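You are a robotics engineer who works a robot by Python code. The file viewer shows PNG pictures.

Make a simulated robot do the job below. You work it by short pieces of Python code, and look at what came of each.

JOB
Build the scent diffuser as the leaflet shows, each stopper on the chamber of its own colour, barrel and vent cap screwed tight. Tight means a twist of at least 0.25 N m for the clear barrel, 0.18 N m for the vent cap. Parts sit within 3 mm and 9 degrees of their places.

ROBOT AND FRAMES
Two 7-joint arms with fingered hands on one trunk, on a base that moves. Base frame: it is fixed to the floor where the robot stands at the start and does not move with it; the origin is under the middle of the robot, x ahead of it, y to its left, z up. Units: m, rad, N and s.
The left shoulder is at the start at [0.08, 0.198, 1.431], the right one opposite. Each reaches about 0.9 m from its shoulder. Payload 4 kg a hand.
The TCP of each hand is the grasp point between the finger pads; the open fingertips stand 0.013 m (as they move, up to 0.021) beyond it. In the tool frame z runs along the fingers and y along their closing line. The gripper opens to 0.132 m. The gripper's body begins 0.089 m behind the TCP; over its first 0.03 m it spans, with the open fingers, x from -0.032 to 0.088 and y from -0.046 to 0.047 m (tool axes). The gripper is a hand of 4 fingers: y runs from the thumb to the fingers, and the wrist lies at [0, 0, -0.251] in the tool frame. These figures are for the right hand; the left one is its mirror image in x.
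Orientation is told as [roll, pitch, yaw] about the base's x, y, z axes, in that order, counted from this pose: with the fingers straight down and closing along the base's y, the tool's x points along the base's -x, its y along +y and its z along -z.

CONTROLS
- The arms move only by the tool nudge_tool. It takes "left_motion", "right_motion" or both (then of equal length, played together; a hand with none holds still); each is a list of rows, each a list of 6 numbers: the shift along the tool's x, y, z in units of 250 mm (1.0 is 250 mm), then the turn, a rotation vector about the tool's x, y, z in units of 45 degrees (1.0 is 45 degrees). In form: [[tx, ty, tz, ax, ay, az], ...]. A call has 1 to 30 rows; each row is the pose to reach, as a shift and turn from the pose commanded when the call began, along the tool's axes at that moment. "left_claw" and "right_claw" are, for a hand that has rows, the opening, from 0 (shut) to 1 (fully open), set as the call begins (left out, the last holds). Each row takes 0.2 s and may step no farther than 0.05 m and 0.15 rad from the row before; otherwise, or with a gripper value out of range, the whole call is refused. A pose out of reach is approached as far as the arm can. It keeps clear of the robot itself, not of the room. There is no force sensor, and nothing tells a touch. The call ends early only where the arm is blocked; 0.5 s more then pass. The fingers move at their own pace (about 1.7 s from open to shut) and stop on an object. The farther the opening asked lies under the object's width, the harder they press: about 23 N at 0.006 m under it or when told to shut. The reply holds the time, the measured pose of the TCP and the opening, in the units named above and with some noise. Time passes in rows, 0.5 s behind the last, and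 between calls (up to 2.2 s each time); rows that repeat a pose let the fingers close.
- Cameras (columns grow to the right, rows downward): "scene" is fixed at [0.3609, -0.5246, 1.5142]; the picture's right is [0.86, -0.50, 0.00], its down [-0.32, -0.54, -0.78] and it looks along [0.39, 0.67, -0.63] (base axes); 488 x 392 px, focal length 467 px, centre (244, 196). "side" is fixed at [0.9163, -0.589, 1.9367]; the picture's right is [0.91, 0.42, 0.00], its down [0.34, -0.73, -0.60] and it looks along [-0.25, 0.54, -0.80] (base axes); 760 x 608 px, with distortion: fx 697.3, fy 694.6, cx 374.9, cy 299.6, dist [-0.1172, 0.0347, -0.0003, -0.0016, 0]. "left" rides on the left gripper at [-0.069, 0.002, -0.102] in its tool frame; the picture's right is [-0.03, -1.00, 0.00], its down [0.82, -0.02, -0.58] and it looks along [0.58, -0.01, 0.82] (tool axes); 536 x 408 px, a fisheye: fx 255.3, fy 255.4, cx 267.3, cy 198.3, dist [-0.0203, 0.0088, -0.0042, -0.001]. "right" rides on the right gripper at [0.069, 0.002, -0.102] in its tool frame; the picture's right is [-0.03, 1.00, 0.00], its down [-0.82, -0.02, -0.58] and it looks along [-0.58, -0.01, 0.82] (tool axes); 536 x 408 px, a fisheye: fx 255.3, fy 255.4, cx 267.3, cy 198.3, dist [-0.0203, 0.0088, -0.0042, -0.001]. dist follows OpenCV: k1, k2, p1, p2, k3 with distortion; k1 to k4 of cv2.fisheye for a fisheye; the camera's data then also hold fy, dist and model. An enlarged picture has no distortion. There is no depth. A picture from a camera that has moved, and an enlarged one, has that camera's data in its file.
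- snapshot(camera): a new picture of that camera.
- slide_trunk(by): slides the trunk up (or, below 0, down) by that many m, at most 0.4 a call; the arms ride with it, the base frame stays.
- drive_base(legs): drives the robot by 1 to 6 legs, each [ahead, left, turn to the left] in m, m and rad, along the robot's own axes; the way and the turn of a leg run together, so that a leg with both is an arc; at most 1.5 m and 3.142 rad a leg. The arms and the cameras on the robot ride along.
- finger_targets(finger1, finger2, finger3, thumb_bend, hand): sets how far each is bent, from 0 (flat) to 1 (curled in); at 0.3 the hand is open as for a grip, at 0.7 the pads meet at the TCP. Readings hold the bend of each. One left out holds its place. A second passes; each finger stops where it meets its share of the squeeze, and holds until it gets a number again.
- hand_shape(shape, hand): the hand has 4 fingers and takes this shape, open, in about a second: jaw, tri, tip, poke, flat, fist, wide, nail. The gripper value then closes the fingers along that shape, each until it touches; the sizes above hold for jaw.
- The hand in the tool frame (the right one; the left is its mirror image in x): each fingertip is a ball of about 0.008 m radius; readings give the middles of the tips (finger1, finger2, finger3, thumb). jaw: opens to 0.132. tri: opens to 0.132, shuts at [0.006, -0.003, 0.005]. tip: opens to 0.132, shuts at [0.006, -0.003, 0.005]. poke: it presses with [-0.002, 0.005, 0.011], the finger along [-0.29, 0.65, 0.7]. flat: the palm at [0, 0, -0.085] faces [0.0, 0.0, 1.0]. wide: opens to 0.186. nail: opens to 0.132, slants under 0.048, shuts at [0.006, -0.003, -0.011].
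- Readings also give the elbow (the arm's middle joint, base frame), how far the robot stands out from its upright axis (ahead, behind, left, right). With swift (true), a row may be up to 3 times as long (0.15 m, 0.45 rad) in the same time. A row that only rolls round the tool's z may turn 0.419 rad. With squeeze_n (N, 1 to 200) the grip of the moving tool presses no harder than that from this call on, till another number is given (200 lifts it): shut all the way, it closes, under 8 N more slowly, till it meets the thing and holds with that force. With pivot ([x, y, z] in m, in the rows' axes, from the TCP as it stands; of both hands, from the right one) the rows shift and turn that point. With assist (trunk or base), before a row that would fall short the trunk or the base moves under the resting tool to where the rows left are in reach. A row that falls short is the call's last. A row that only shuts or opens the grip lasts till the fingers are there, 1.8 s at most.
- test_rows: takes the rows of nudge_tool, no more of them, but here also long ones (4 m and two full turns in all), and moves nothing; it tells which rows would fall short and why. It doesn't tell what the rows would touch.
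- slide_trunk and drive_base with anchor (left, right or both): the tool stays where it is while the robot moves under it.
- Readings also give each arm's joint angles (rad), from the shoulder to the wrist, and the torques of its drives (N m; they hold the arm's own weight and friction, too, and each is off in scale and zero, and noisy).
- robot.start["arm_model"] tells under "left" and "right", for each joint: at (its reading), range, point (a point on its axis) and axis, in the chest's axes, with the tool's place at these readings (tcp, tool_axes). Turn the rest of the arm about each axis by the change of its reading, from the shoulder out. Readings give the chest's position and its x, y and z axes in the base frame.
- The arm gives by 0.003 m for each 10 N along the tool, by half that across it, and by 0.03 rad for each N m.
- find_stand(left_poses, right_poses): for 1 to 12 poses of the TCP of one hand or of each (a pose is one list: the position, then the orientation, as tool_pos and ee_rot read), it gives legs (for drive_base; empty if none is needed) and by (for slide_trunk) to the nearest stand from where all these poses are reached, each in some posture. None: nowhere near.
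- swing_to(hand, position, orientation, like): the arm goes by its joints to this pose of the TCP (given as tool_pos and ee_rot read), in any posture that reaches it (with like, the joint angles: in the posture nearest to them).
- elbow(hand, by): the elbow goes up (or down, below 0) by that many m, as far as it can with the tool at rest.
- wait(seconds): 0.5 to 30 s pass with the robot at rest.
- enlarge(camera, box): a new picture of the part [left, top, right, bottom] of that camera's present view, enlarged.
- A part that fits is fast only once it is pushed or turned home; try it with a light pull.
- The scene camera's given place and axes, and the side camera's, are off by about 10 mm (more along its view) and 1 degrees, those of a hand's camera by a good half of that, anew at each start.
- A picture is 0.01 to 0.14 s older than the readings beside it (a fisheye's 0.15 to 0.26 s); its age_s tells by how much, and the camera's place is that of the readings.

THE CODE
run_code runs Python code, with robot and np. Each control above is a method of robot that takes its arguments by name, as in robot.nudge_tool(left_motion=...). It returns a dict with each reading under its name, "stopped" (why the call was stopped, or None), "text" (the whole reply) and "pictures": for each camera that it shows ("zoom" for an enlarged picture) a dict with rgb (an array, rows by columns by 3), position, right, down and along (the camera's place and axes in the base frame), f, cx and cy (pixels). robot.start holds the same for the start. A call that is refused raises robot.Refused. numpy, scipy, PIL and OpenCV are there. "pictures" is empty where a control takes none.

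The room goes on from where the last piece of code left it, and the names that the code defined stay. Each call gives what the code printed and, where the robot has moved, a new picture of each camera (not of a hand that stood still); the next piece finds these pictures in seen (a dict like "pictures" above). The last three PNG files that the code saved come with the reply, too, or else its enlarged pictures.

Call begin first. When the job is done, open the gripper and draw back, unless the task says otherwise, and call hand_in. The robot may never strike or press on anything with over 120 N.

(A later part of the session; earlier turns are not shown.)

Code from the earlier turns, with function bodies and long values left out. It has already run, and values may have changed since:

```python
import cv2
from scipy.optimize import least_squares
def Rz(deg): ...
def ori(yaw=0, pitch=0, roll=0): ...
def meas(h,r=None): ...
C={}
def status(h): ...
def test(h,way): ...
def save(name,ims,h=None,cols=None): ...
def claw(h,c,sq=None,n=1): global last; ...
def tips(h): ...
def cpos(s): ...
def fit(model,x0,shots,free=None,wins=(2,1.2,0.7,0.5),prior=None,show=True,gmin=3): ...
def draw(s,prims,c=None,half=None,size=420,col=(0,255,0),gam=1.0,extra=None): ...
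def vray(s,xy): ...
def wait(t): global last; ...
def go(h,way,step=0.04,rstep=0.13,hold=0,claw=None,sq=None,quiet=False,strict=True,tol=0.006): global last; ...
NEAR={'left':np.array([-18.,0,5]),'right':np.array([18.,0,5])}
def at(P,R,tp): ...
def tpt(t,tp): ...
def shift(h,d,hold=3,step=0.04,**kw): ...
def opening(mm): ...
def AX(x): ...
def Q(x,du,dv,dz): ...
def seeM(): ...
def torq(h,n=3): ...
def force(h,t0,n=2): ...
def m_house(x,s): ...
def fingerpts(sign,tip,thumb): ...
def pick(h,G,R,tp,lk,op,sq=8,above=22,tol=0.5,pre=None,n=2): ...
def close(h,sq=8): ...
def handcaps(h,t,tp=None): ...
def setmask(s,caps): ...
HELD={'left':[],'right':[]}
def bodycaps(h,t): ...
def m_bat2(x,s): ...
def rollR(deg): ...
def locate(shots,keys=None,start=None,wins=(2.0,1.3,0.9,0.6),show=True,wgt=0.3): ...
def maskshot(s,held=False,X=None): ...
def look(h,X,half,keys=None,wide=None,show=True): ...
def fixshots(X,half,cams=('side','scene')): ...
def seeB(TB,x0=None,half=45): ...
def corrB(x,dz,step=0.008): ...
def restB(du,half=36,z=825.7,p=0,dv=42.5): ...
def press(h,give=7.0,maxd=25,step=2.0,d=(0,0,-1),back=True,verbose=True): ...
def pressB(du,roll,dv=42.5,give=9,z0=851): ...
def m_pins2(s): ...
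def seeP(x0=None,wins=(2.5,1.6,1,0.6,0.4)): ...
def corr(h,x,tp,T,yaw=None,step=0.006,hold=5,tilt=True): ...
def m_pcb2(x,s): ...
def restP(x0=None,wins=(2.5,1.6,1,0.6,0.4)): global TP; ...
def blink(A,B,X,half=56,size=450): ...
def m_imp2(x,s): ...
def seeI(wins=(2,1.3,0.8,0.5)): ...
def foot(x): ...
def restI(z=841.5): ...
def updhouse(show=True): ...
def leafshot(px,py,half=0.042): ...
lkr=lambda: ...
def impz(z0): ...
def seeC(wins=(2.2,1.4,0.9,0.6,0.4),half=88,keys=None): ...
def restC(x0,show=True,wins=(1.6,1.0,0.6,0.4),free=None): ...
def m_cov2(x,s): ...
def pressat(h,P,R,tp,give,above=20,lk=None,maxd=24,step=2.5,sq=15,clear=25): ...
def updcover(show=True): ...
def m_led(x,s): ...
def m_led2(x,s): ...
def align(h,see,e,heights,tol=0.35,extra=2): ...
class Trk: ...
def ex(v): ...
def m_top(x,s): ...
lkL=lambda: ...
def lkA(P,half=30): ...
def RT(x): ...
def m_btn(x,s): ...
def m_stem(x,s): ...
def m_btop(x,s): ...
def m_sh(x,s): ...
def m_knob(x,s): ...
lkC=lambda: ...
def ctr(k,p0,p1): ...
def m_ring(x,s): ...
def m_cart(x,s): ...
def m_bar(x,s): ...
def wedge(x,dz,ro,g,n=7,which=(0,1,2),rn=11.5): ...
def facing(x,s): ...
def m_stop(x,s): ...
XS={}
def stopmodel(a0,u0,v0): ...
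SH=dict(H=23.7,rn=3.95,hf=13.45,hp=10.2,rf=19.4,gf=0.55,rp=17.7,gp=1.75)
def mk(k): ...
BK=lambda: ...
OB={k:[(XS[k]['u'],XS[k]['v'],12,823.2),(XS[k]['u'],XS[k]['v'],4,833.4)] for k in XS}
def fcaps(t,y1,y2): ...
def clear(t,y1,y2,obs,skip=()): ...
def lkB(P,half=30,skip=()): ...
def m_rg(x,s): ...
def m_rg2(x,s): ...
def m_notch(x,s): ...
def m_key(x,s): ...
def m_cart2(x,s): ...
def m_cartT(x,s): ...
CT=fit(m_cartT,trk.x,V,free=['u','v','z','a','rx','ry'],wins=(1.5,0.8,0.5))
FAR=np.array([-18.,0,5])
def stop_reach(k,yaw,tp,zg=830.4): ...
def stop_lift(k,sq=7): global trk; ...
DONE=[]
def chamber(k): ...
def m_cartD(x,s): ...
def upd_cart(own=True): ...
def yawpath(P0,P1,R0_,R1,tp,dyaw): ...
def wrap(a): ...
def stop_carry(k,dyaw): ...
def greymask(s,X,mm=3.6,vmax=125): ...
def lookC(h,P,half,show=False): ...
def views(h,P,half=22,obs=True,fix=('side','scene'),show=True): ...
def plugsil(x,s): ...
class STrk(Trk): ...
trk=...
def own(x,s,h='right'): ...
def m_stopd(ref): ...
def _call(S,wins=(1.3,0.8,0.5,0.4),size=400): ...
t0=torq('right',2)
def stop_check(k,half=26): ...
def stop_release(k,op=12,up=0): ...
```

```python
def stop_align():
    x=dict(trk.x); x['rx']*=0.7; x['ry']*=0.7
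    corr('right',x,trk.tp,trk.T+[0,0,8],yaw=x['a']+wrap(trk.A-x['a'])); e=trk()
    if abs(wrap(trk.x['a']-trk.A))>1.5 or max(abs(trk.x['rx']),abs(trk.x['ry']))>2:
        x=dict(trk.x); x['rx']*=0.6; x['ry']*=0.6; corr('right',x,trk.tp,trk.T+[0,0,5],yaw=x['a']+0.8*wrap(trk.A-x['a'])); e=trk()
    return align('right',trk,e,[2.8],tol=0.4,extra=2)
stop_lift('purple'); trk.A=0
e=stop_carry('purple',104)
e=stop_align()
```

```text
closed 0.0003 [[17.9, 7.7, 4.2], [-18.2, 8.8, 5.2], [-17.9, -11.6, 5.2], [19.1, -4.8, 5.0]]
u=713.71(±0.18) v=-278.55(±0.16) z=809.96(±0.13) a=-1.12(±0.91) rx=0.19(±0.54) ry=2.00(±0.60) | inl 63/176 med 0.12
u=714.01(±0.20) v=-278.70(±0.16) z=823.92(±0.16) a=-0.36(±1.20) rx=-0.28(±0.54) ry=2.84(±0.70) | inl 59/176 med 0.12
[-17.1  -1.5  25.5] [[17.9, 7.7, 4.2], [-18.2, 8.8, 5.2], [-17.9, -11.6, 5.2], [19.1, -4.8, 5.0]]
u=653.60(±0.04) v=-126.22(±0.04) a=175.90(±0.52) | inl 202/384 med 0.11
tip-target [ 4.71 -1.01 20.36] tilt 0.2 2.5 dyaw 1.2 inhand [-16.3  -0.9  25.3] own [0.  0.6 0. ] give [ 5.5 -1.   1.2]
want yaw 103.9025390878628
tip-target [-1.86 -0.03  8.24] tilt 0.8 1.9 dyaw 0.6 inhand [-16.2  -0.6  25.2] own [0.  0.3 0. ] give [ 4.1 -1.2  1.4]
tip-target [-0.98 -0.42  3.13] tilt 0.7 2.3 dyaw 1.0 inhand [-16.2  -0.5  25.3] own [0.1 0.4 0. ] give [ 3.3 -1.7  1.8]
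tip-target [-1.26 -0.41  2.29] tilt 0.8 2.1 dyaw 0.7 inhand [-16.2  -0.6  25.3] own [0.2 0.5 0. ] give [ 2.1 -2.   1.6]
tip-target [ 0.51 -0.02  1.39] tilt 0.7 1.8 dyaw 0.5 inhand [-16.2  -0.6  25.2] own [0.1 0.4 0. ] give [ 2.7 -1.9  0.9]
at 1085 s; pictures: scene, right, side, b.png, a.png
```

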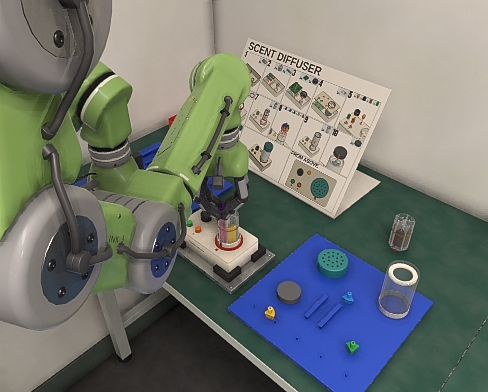

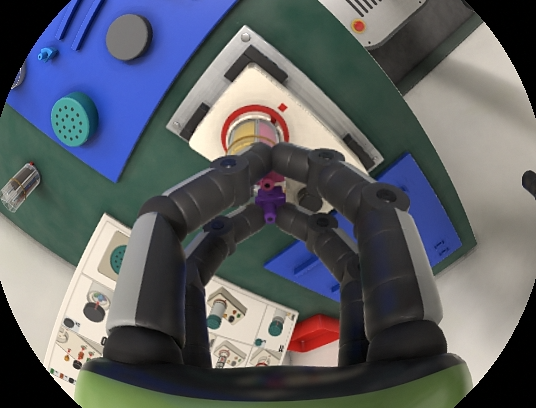

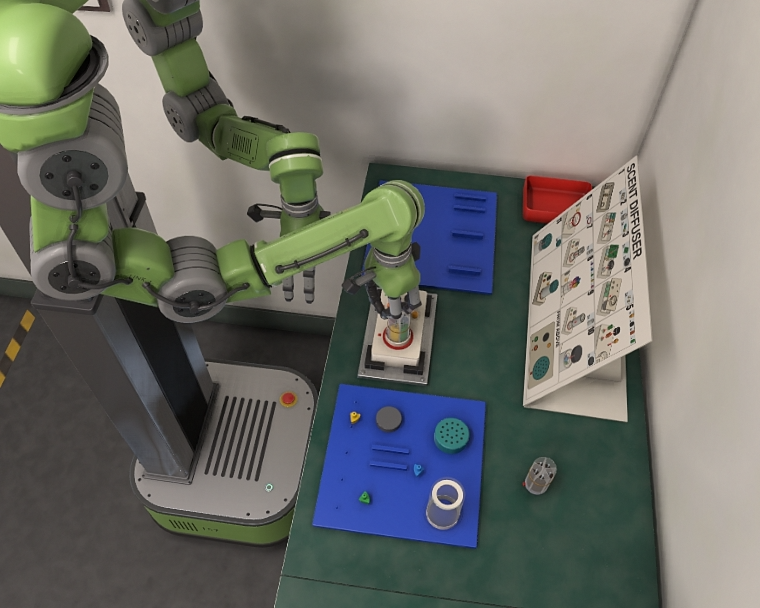

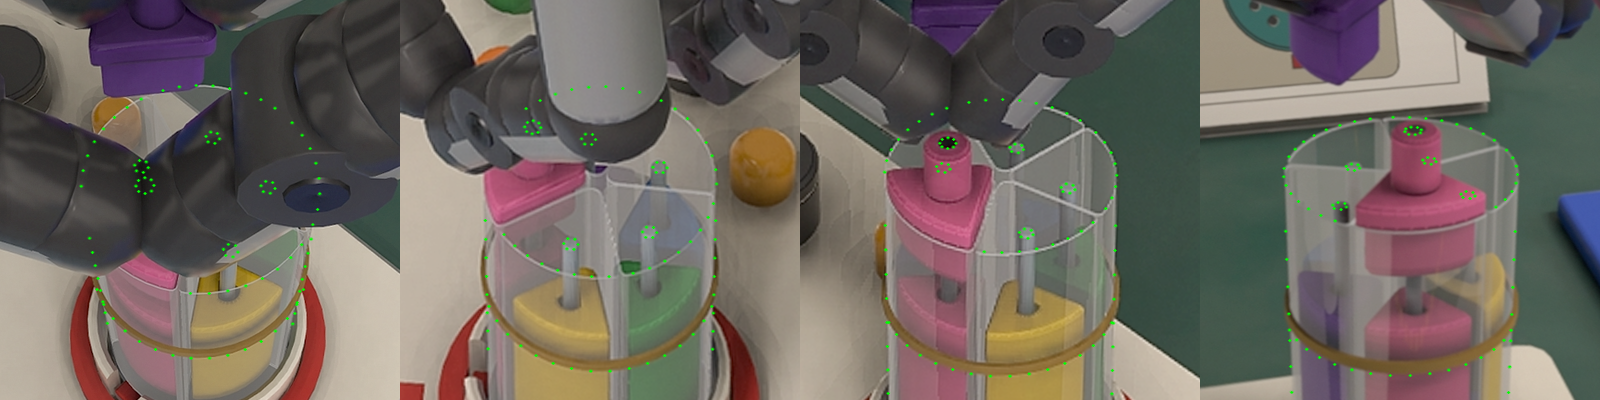

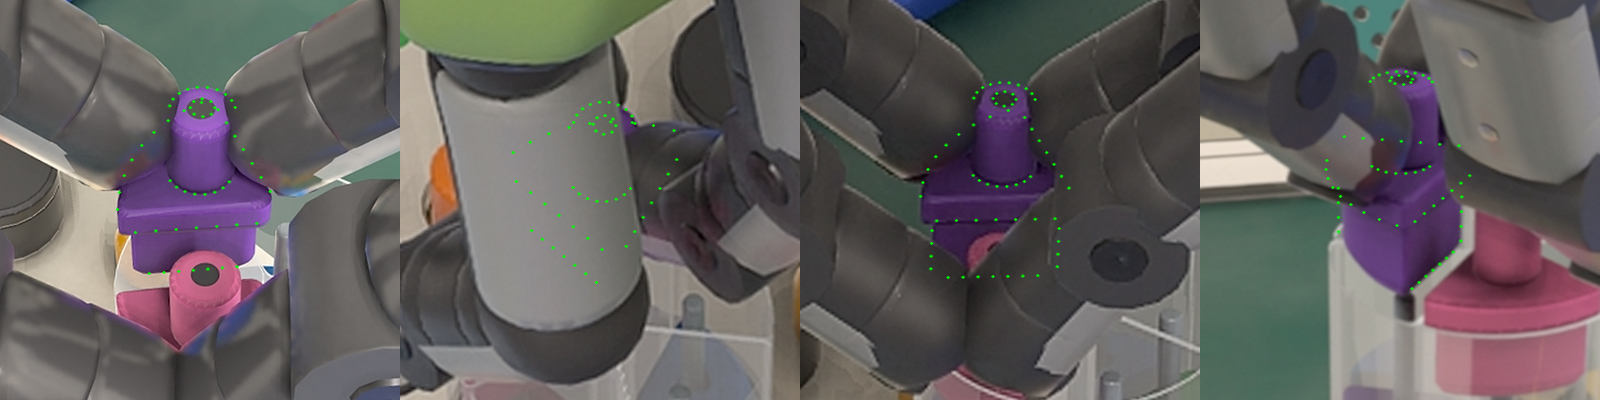

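```python
def stop_in(e,depth):
    t0=torq('right',2); k=0.6
    shift('right',[-e[0]*k,-e[1]*k,-e[2]-2.2],step=0.001,hold=4); fz=force('right',t0); print(fz[:3].round(1)); e=trk()
    if fz[2]<-3 : return e
    n=max(1,int(round((depth+e[2])/2.2))); dz=(-depth-e[2])/n
    for i in range(n):
        shift('right',[-e[0]*0.5,-e[1]*0.5,dz] if i==0 else [0,0,dz],step=0.001,hold=3); fz=force('right',t0); print(fz[:3].round(1))
        if fz[2]<-3.5: break
    return trk()
e=stop_in(e,8.5)
```

```text
[-0.1 -0.4  0.3]
tip-target [ 0.52  0.45 -1.53] tilt 3.5 -2.1 dyaw 0.4 inhand [-16.6  -0.8  24. ] own [-0.4  0.   1.1] give [ 2.6 -1.5  0.4]
[-0.2 -0.7 -0.1]
[ 0.4 -0.7 -0.3]
[-0.7 -0.6  0.2]
tip-target [-0.7   1.35 -8.5 ] tilt 2.3 -0.8 dyaw 0.8 inhand [-16.7  -0.8  24.8] own [0.  0.5 0.3] give [ 1.6 -0.5  1.2]
at 1093 s; pictures: scene, right, side, a.png
```

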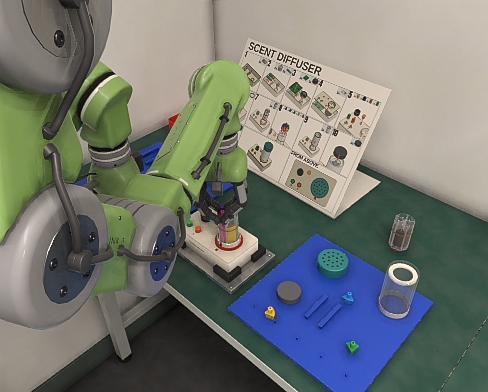

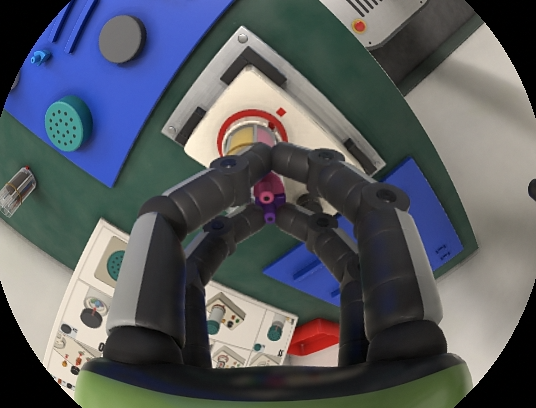

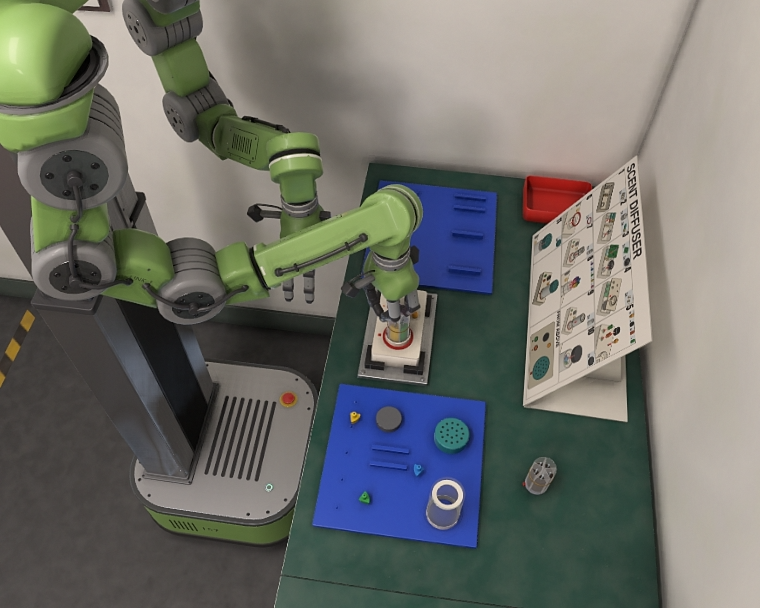

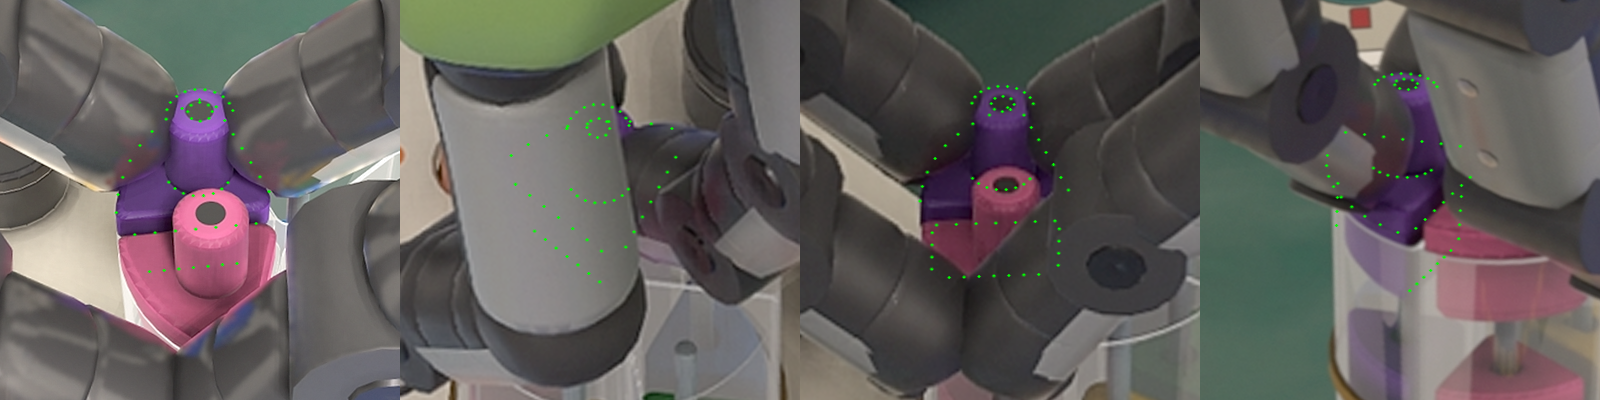

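```python
x=stop_release('purple')
def maxdepth(k,rel,done,y=12.5):
    T,a=chamber(k); obs={d:[(*chamber(d)[0][:2],3.95,T[2]+13.5)] for d in done}; best=0
    for dep in np.arange(0,10.3,0.5):
        t=at(T+[0,0,20.7-dep],ori(a+rel+90),NEAR['right'])
        if min(clear(t,9.8,5,obs)[0],clear(t,y,y,obs)[0])<0: break
        best=dep
    return best
for k,done in [('yellow',['pink','purple']),('blue',['pink','purple']),('blue',['pink','purple','yellow']),('green',['pink','purple','yellow','blue']),('green',['pink','purple','yellow']),('blue',['pink','purple','yellow','green'])]:
    print(k,done,[(r,float(maxdepth(k,r,done))) for r in range(-60,61,15)])
```

```text
purple off its seat [-0.33  0.49  0.46] tilt 1.0 -1.4 dyaw -1.2
yellow ['pink', 'purple'] [(-60, 10.0), (-45, 10.0), (-30, 10.0), (-15, 7.0), (0, 2.0), (15, 0.0), (30, 0.0), (45, 0.0), (60, 0.0)]
blue ['pink', 'purple'] [(-60, 0.0), (-45, 0.0), (-30, 0.0), (-15, 0.0), (0, 2.0), (15, 7.0), (30, 10.0), (45, 10.0), (60, 10.0)]
blue ['pink', 'purple', 'yellow'] [(-60, 0.0), (-45, 0.0), (-30, 0.0), (-15, 0.0), (0, 2.0), (15, 1.0), (30, 1.5), (45, 4.5), (60, 10.0)]
green ['pink', 'purple', 'yellow', 'blue'] [(-60, 0.0), (-45, 0.0), (-30, 0.0), (-15, 0.0), (0, 2.0), (15, 0.0), (30, 0.0), (45, 0.0), (60, 0.0)]
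green ['pink', 'purple', 'yellow'] [(-60, 10.0), (-45, 4.5), (-30, 1.5), (-15, 1.0), (0, 2.0), (15, 0.0), (30, 0.0), (45, 0.0), (60, 0.0)]
blue ['pink', 'purple', 'yellow', 'green'] [(-60, 0.0), (-45, 0.0), (-30, 0.0), (-15, 0.0), (0, 2.0), (15, 0.0), (30, 0.0), (45, 0.0), (60, 0.0)]
at 1097 s; pictures: scene, right, side, a.png
```

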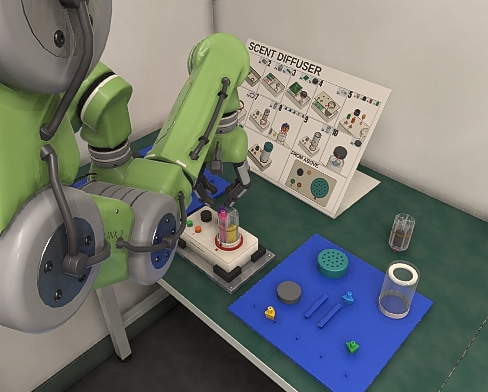

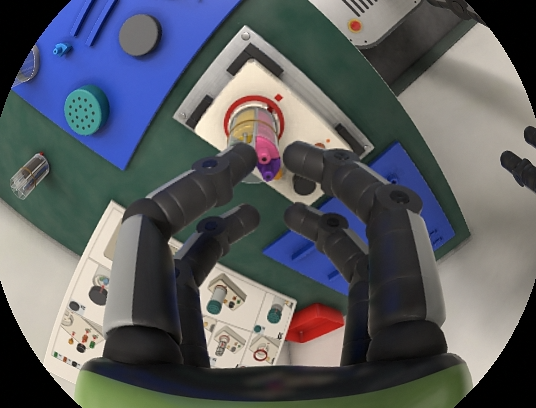

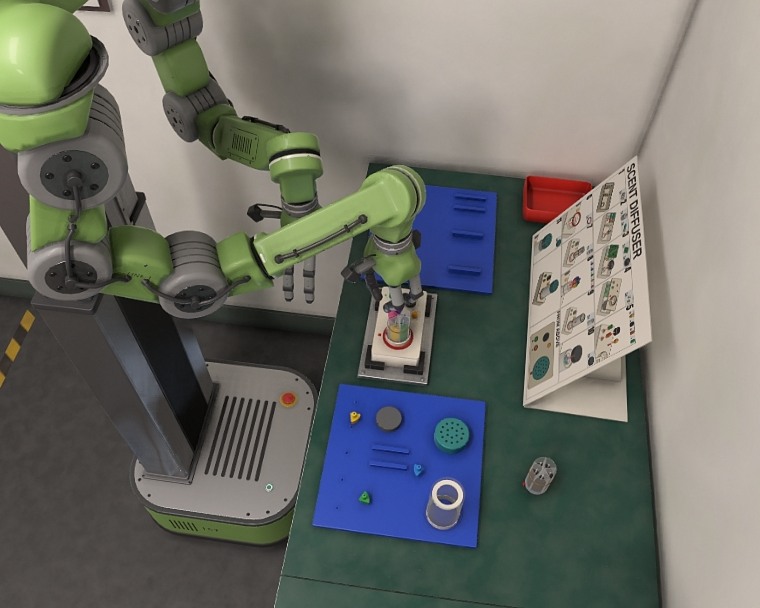

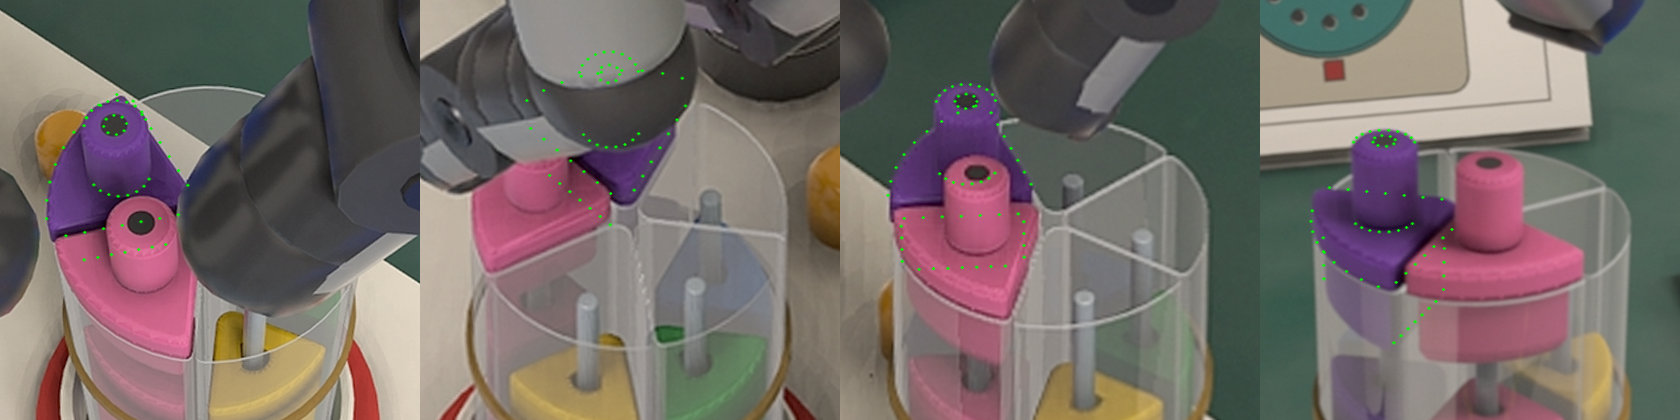

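```python
G=np.array([XS['blue']['u'],XS['blue']['v'],830.4])
print([(y,clear(at(G,ori(y),NEAR['right']),16,16,OB,['blue'])) for y in (135,145,155)])
r=test('right',[at(G+[0,0,150],ori(90),NEAR['right']),at(G+[0,0,100],ori(145),NEAR['right']),at(G,ori(145),NEAR['right'])]); print(r)
if 'every row' in r: G=stop_reach('blue',145,NEAR['right'])
```

```text
[(135, (np.float64(17.8), 'cap')), (145, (np.float64(17.2), 'cap')), (155, (np.float64(18.0), 'cap'))]
every row is in reach
right fingertips at the last pose, as now bent (base frame): [[0.793, -0.151, 0.83], [0.759, -0.14, 0.83], [0.767, -0.114, 0.83], [0.802, -0.125, 0.83]]
high [-4.   1.2 -0.1]
above [-0.07  0.25 -1.4 ]
 err [ 1.24  0.   -1.42]
 err [0.1  0.01 0.55]
 err [ 0.42 -0.37 -1.08]
 err [-0.4   0.53  1.13]
final [-0.41  0.56  1.14] [[18.0, 16.2, 4.9], [-18.1, 15.0, 4.9], [-17.7, -15.1, 5.5], [18.8, -14.8, 5.3]]
at 1109 s; pictures: scene, right, side, a.png
```

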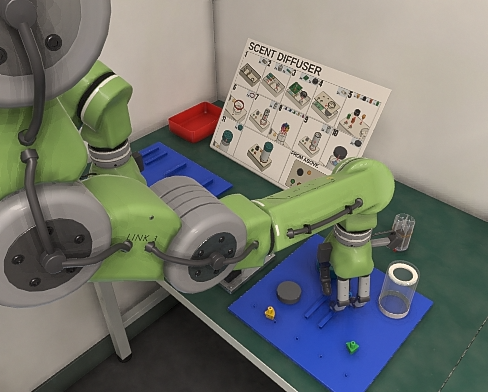

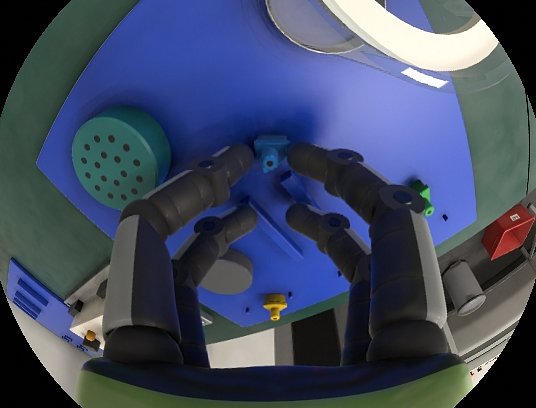

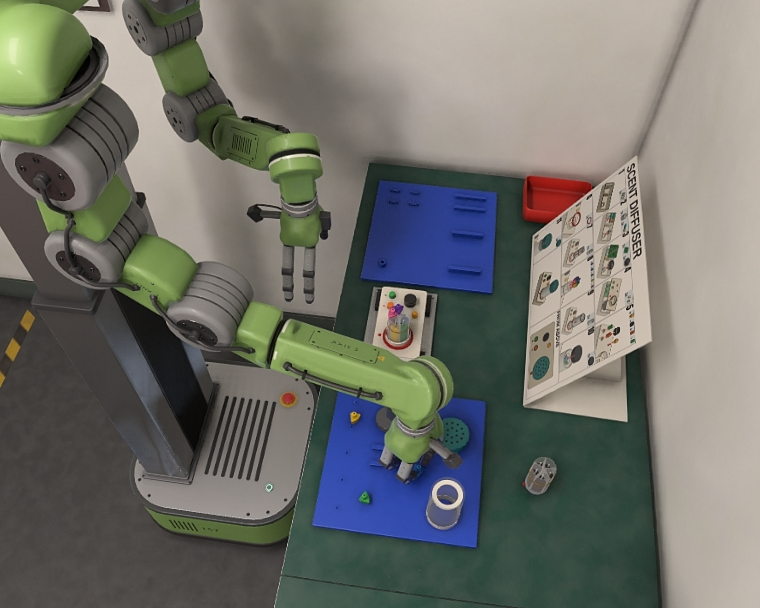

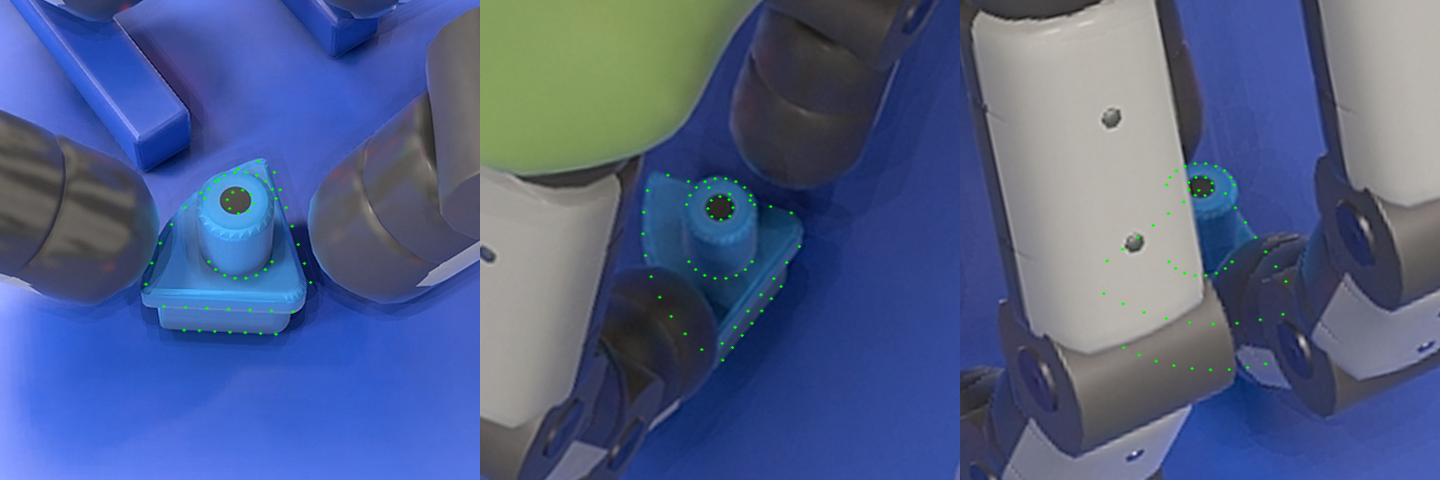

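```python
print([ (G-tpt((wait(0.5),meas('right'))[1],NEAR['right'])).round(1) for i in range(3)])
shift('right',[0,0,0.7],hold=3)
stop_lift('blue'); trk.A=0
e=stop_carry('blue',-164)
e=stop_align()
```

```text
[array([0.6, 1.9, 2.6]), array([0.6, 1.9, 2.6]), array([0.6, 1.9, 2.6])]
closed 0.0033 [[18.0, 9.3, 5.4], [-17.3, 6.0, 3.3], [-17.9, -4.9, 3.7], [17.8, -7.9, 4.1]]
u=715.09(±0.27) v=-371.01(±0.35) z=811.30(±0.24) a=191.53(±1.19) rx=-0.14(±1.00) ry=1.44(±0.99) | inl 47/178 med 0.12
u=715.97(±0.24) v=-370.33(±0.32) z=826.78(±0.21) a=-167.14(±1.14) rx=4.38(±0.93) ry=1.68(±0.75) | inl 34/178 med 0.12
[17.4  0.4 23.4] [[18.0, 9.3, 5.4], [-17.3, 6.0, 3.3], [-17.9, -4.9, 3.7], [17.8, -7.9, 4.1]]
u=653.60(±0.04) v=-126.19(±0.03) a=174.84(±0.37) | inl 249/360 med 0.11
tip-target [ 4.72 -1.94 16.48] tilt -0.9 0.3 dyaw 16.1 inhand [16.1 -0.9 25.2] own [-1.2 -0.8 -0.1] give [ 4.1 -0.6 -0.6]
want yaw 30.83838230952358
tip-target [-2.02  0.73 10.37] tilt 1.2 -1.0 dyaw 0.1 inhand [16.4 -0.1 24.9] own [ 0.  -0.1 -0. ] give [ 1.8 -0.6  1.5]
tip-target [-1.17 -1.84  3.02] tilt -0.9 4.2 dyaw -2.7 inhand [17.5 -1.9 23.8] own [-0.  -0.9  0. ] give [ 2.7 -1.5  0.6]
tip-target [ 0.49 -0.36  2.84] tilt 0.5 3.9 dyaw -2.2 inhand [17.4 -1.4 24. ] own [-0.1  0.1 -0.1] give [ 3.1 -2.1  1.1]
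tip-target [-0.18  0.99  2.29] tilt 2.4 5.3 dyaw -2.0 inhand [18.2 -1.2 23.5] own [0.4 0.2 0. ] give [ 3.3 -1.6  0.6]
at 1132 s; pictures: scene, right, side, b.png, a.png
```

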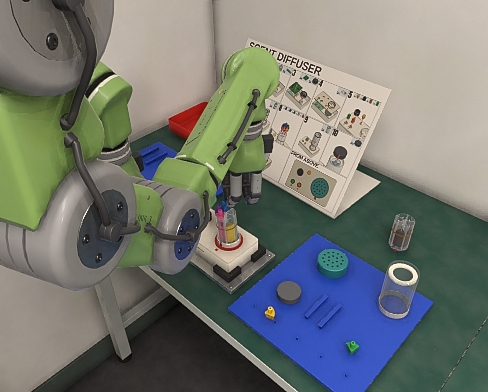

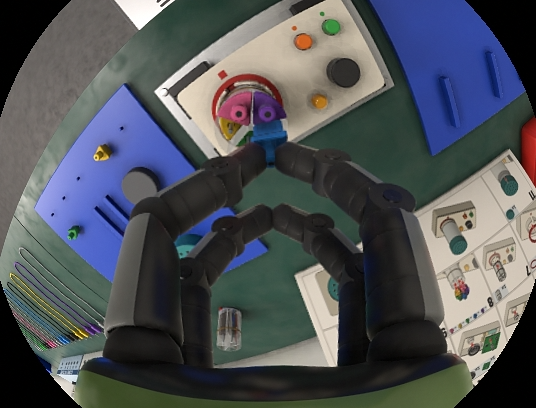

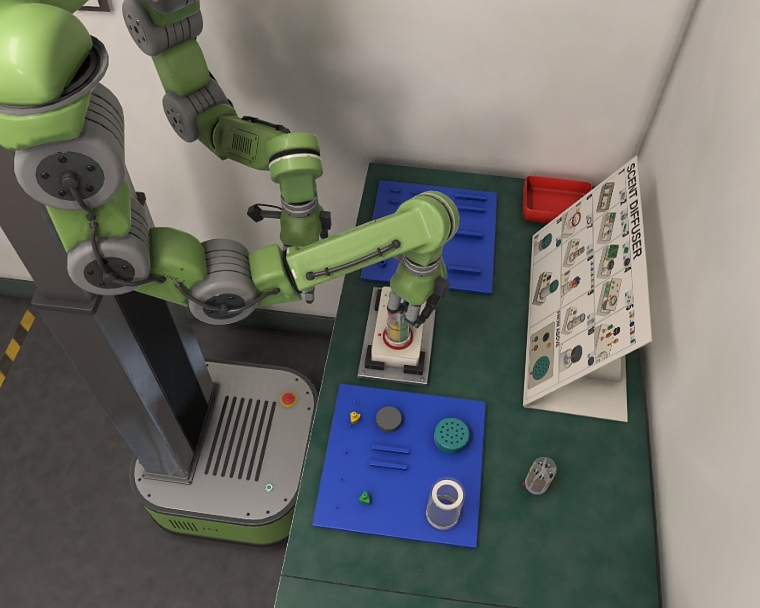

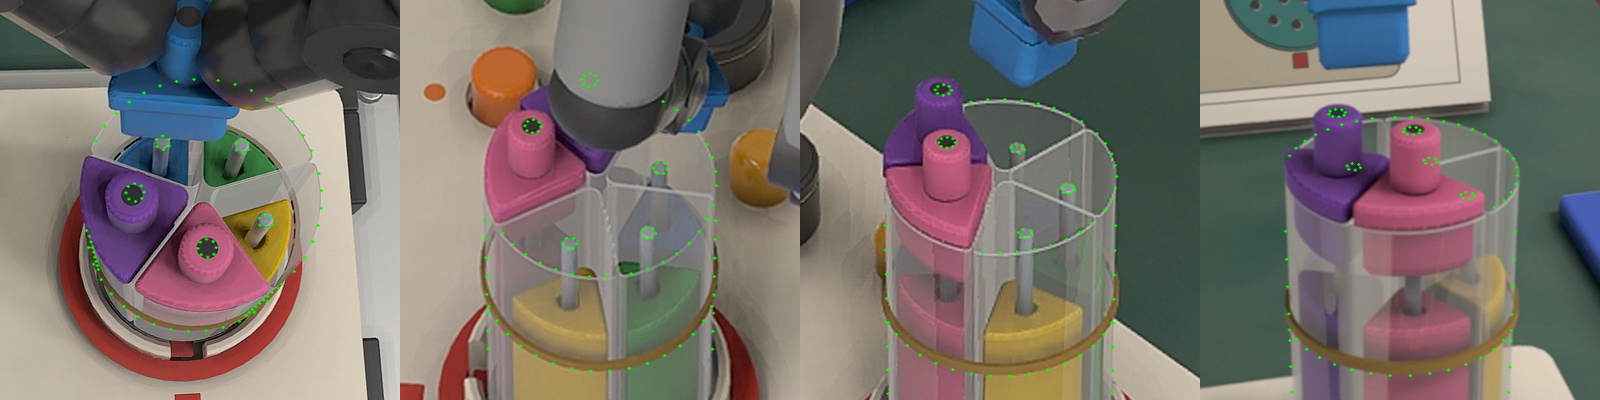

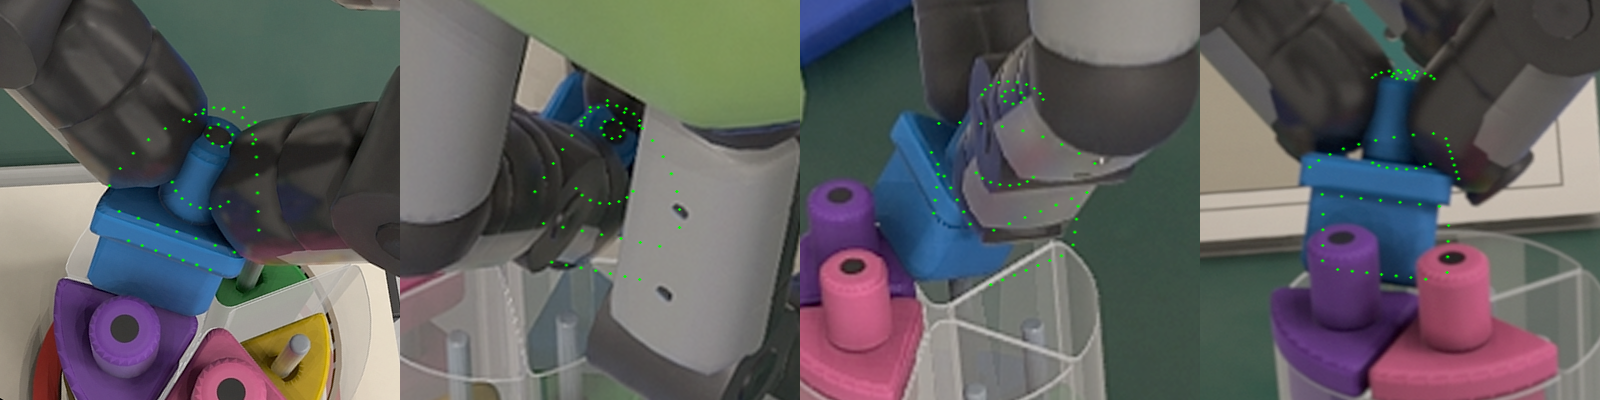

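```python
shift('right',[0,0,14],step=0.003,hold=5)
P=tpt(C['right'],trk.tp)+[3,-1,9]; V,t=views('right',P,22,show=True); print(tips('right'),status('right'))
save('a.png',[draw(s,[],P,20,600,gam=0.7) for s in (V[0],V[2],V[3])])
```

```text
loc right [ 679.7 -129.1  961.1] -cmd [ 2.9 -0.7  0.8] [-0.01 -0.19  0.09] -meas [ 0.5 -0.3 -0. ] [-0.03 -0.08  0.04] inl 452/991
[[18.2, 8.4, 3.9], [-17.3, 6.0, 3.3], [-17.9, -4.9, 3.7], [17.7, -9.4, 5.1]] right pos [ 679.2 -128.8  961.1] dpos [ 2.5 -0.4  0.8] drot(deg) [ 0.02 -0.11  0.06] w 3.6
at 1134 s; pictures: scene, right, side, a.png
```

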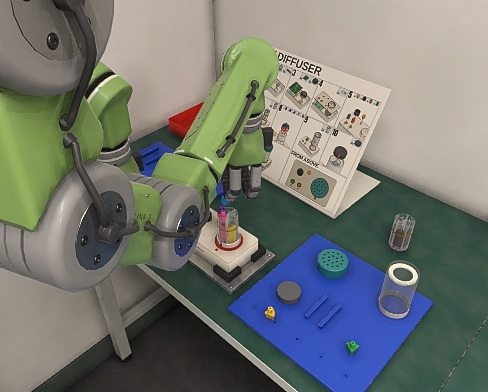

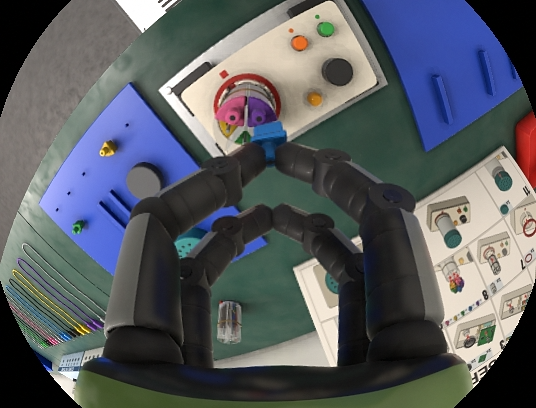

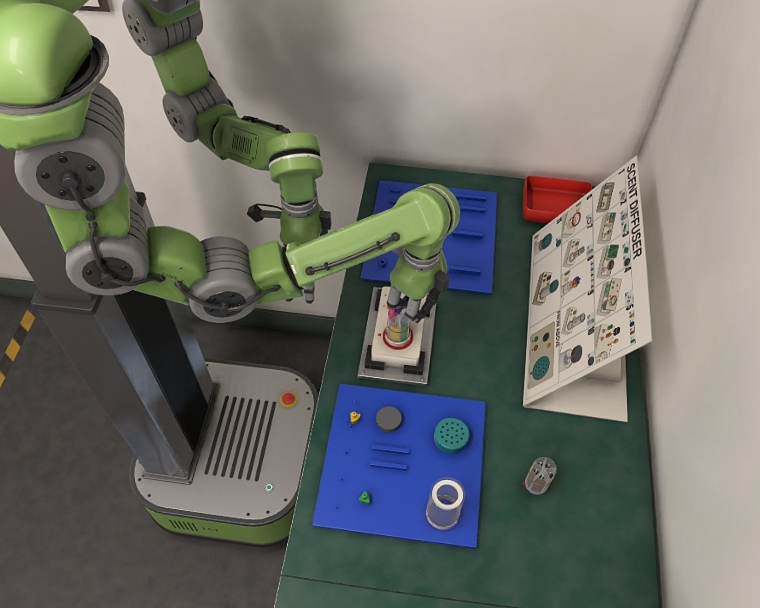

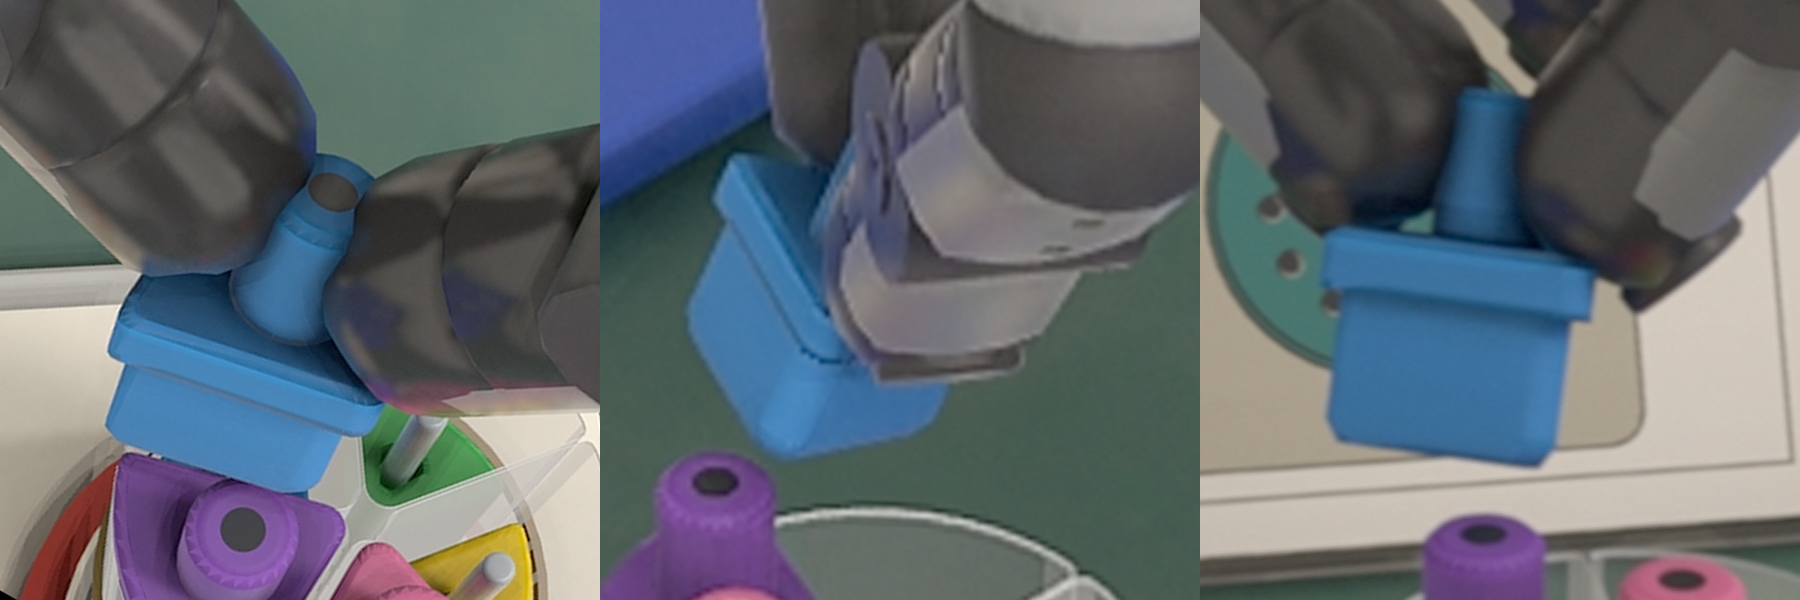

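```python
W=[V[0],V[2],V[3]]
obs=[((0,0,23.7),0,(332,192)),((4.3,10.7,10.2),0,(110,355)),((4.3,10.7,10.2),1,(116,207)),((4.3,10.7,10.2),2,(123,277)),((-9.2,0.7,10.2),0,(372,435)),((-9.2,0.7,10.2),1,(235,362)),((-9.2,0.7,10.2),2,(392,320)),
((3.6,8.7,0.2),0,(108,432)),((3.6,8.7,0.2),1,(90,325)),((3.6,8.7,0.2),2,(132,438)),((-7.3,0.6,0),0,(312,492)),((-7.3,0.6,0),1,(190,458)),((-7.3,0.6,0),2,(345,465))]
def pnp(x0,obs,W):
    K=['u','v','z','rx','ry','a']; rays=[vray(W[i],xy) for p,i,xy in obs]
    def res(v):
        x=dict(zip(K,v)); return np.concatenate([np.cross(Q(x,*p)-o,d) for (p,i,xy),(o,d) in zip(obs,rays)])
    sol=least_squares(res,[x0[k] for k in K],loss='soft_l1',f_scale=0.3); print(dict(zip(K,sol.x.round(2))),np.linalg.norm(sol.fun.reshape(-1,3),axis=1).round(1)); return dict(x0,**dict(zip(K,sol.x)))
x=pnp(trk.guess(t),obs,W); trk.keep(x,t); e=trk(size=450)
```

```text
{'u': np.float64(658.14), 'v': np.float64(-115.06), 'z': np.float64(938.77), 'rx': np.float64(11.4), 'ry': np.float64(16.6), 'a': np.float64(36.16)} [0.2 0.7 0.8 0.5 0.8 0.3 0.7 0.8 0.3 0.1 0.4 0.3 0.5]
tip-target [-6.37  5.39 16.98] tilt 11.3 18.3 dyaw -1.1 inhand [25.  -1.1 23.3] own [0.2 0.1 0.1] give [ 2.8 -0.8  0.7]
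at 1134 s; pictures: a.png
```

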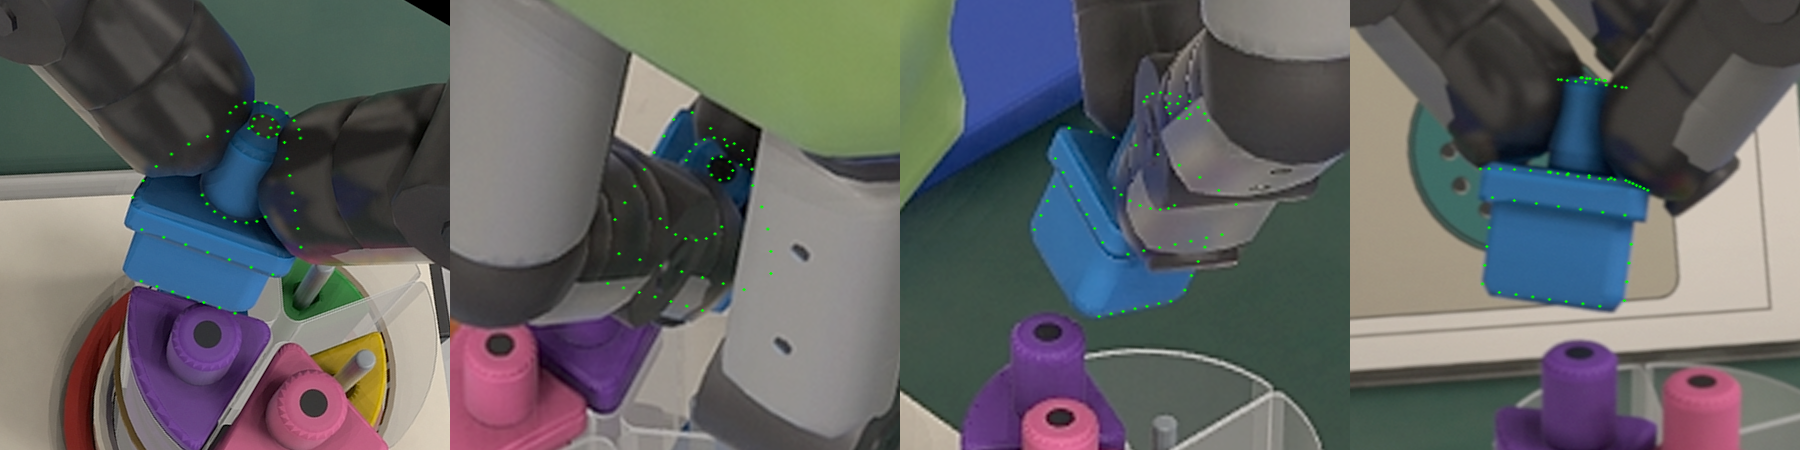

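```python
LPARK=([0.45,-0.05,0.96],ori(180)); go('left',[LPARK],hold=2,quiet=True)
x=trk.x; R=Rz(trk.A)@AX(x).T@C['right'][1]
way=[at(tpt(C['right'],trk.tp)+(trk.T+[0,0,20]-Q(x,0,0,0)),R,trk.tp)]
r=test('right',way); print(r)
if 'every row' in r:
    go('right',way,step=0.01,rstep=0.05,hold=5,quiet=True); e=trk(wins=(2,1.3,0.8,0.5),size=450)
```

```text
every row is in reach
right fingertips at the last pose, as now bent (base frame): [[0.672, 0.092, 0.962], [0.704, 0.08, 0.973], [0.702, 0.069, 0.973], [0.668, 0.074, 0.961]]
tip-target [ 1.07 -0.89 19.16] tilt -1.0 -0.2 dyaw 0.4 inhand [24.3 -1.4 24.3] own [ 0.  -0.3  0.3] give [ 3.1 -1.1  0.5]
at 1140 s; pictures: scene, right, left, side, a.png
```

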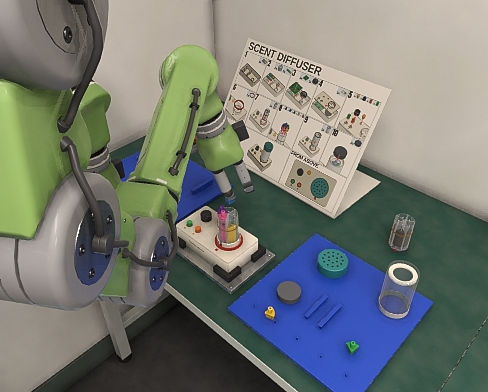

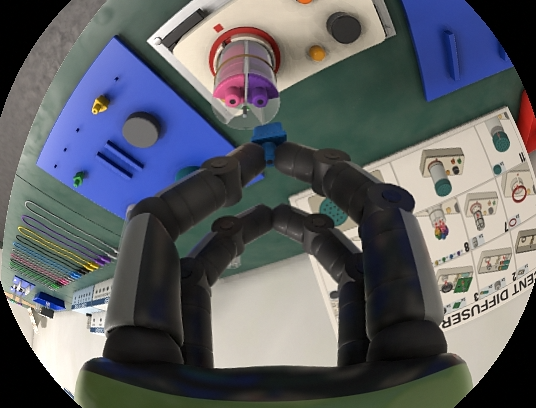

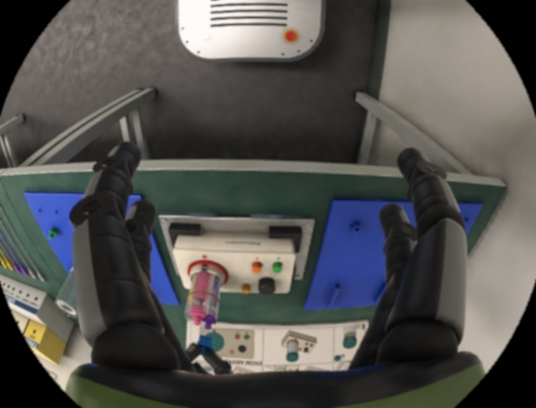

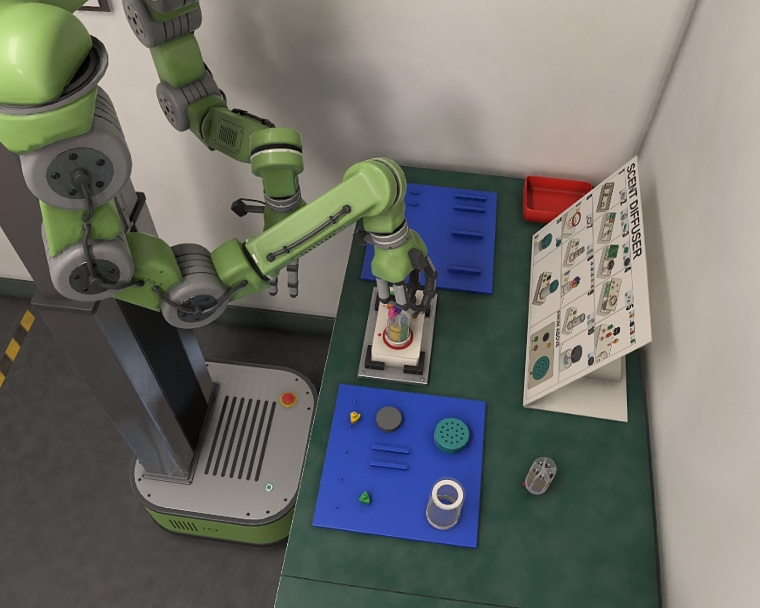

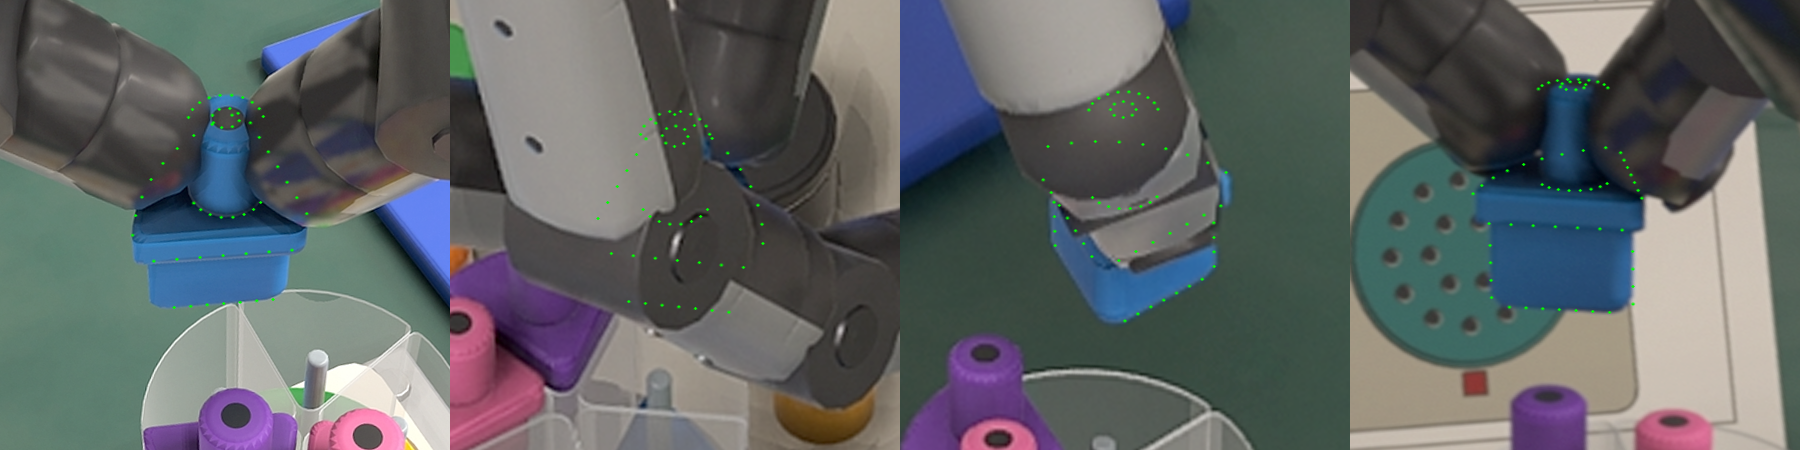

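```python
HUE=dict(pink=(160,176),purple=(128,148),blue=(96,108),yellow=(18,30),green=(55,70))
_gm=greymask
def greymask(s,X,mm=3.6,vmax=125):
    _gm(s,X,mm,vmax)
    if NEIGH:
        hsv=cv2.cvtColor(cv2.GaussianBlur(s.rgb,(0,0),1.0),cv2.COLOR_RGB2HSV); m=np.zeros(hsv.shape[:2],np.uint8)
        for k in NEIGH: m|=((hsv[...,0]>=HUE[k][0])&(hsv[...,0]<=HUE[k][1])&(hsv[...,1]>110)).astype(np.uint8)
        sc=s.f/np.linalg.norm(np.array(X)-cpos(s)); k=max(3,int(1.4*sc))|1; K=cv2.getStructuringElement(cv2.MORPH_ELLIPSE,(k,k))
        s.mask|=cv2.dilate(cv2.morphologyEx(cv2.morphologyEx(m,cv2.MORPH_OPEN,K),cv2.MORPH_CLOSE,np.ones((int(3*sc)|1,)*2,np.uint8)),K)>0
    return s
NEIGH=['pink','purple']
V=upd_cart(); trk.T,trk.A=chamber('blue'); trk.prior=dict(rx=0.7,ry=0.7,a=1)
e=trk()
e=align('right',trk,e,[14,7,3],tol=0.45,extra=2)
```

```text
u=653.23(±0.04) v=-125.66(±0.04) a=176.46(±0.37) | inl 210/360 med 0.13
tip-target [ 1.44 -1.67 19.22] tilt -1.3 -0.0 dyaw -1.3 inhand [24.4 -1.5 24.2] own [0.1 0.  0.1] give [ 3.  -1.   0.6]
tip-target [-1.29 -1.89 13.07] tilt -1.2 0.5 dyaw -4.9 inhand [25.2 -1.3 23.9] own [0.1 0.1 0.1] give [ 2.3 -3.3 -0.4]
tip-target [ 0.43 -0.17  7.99] tilt -1.2 0.1 dyaw -2.5 inhand [24.5 -1.4 23.7] own [ 0.   0.6 -0.1] give [ 2.4 -2.9  0.2]
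tip-target [0.68 0.95 2.38] tilt -0.2 -0.0 dyaw -5.4 inhand [25.3 -1.  23.6] own [-0.   0.5 -0. ] give [ 3.5 -2.6 -0.3]
tip-target [ 0.72 -0.64  1.97] tilt -2.0 -0.6 dyaw -1.5 inhand [24.3 -1.4 23.7] own [0.1 0.2 0. ] give [ 3.5 -2.6 -0.7]
tip-target [-0.35  0.51  2.22] tilt -2.4 -0.8 dyaw -1.1 inhand [24.1 -1.4 23.8] own [0.1 0.  0.1] give [ 2.7 -1.7 -0. ]
at 1149 s; pictures: scene, right, side, a.png
```

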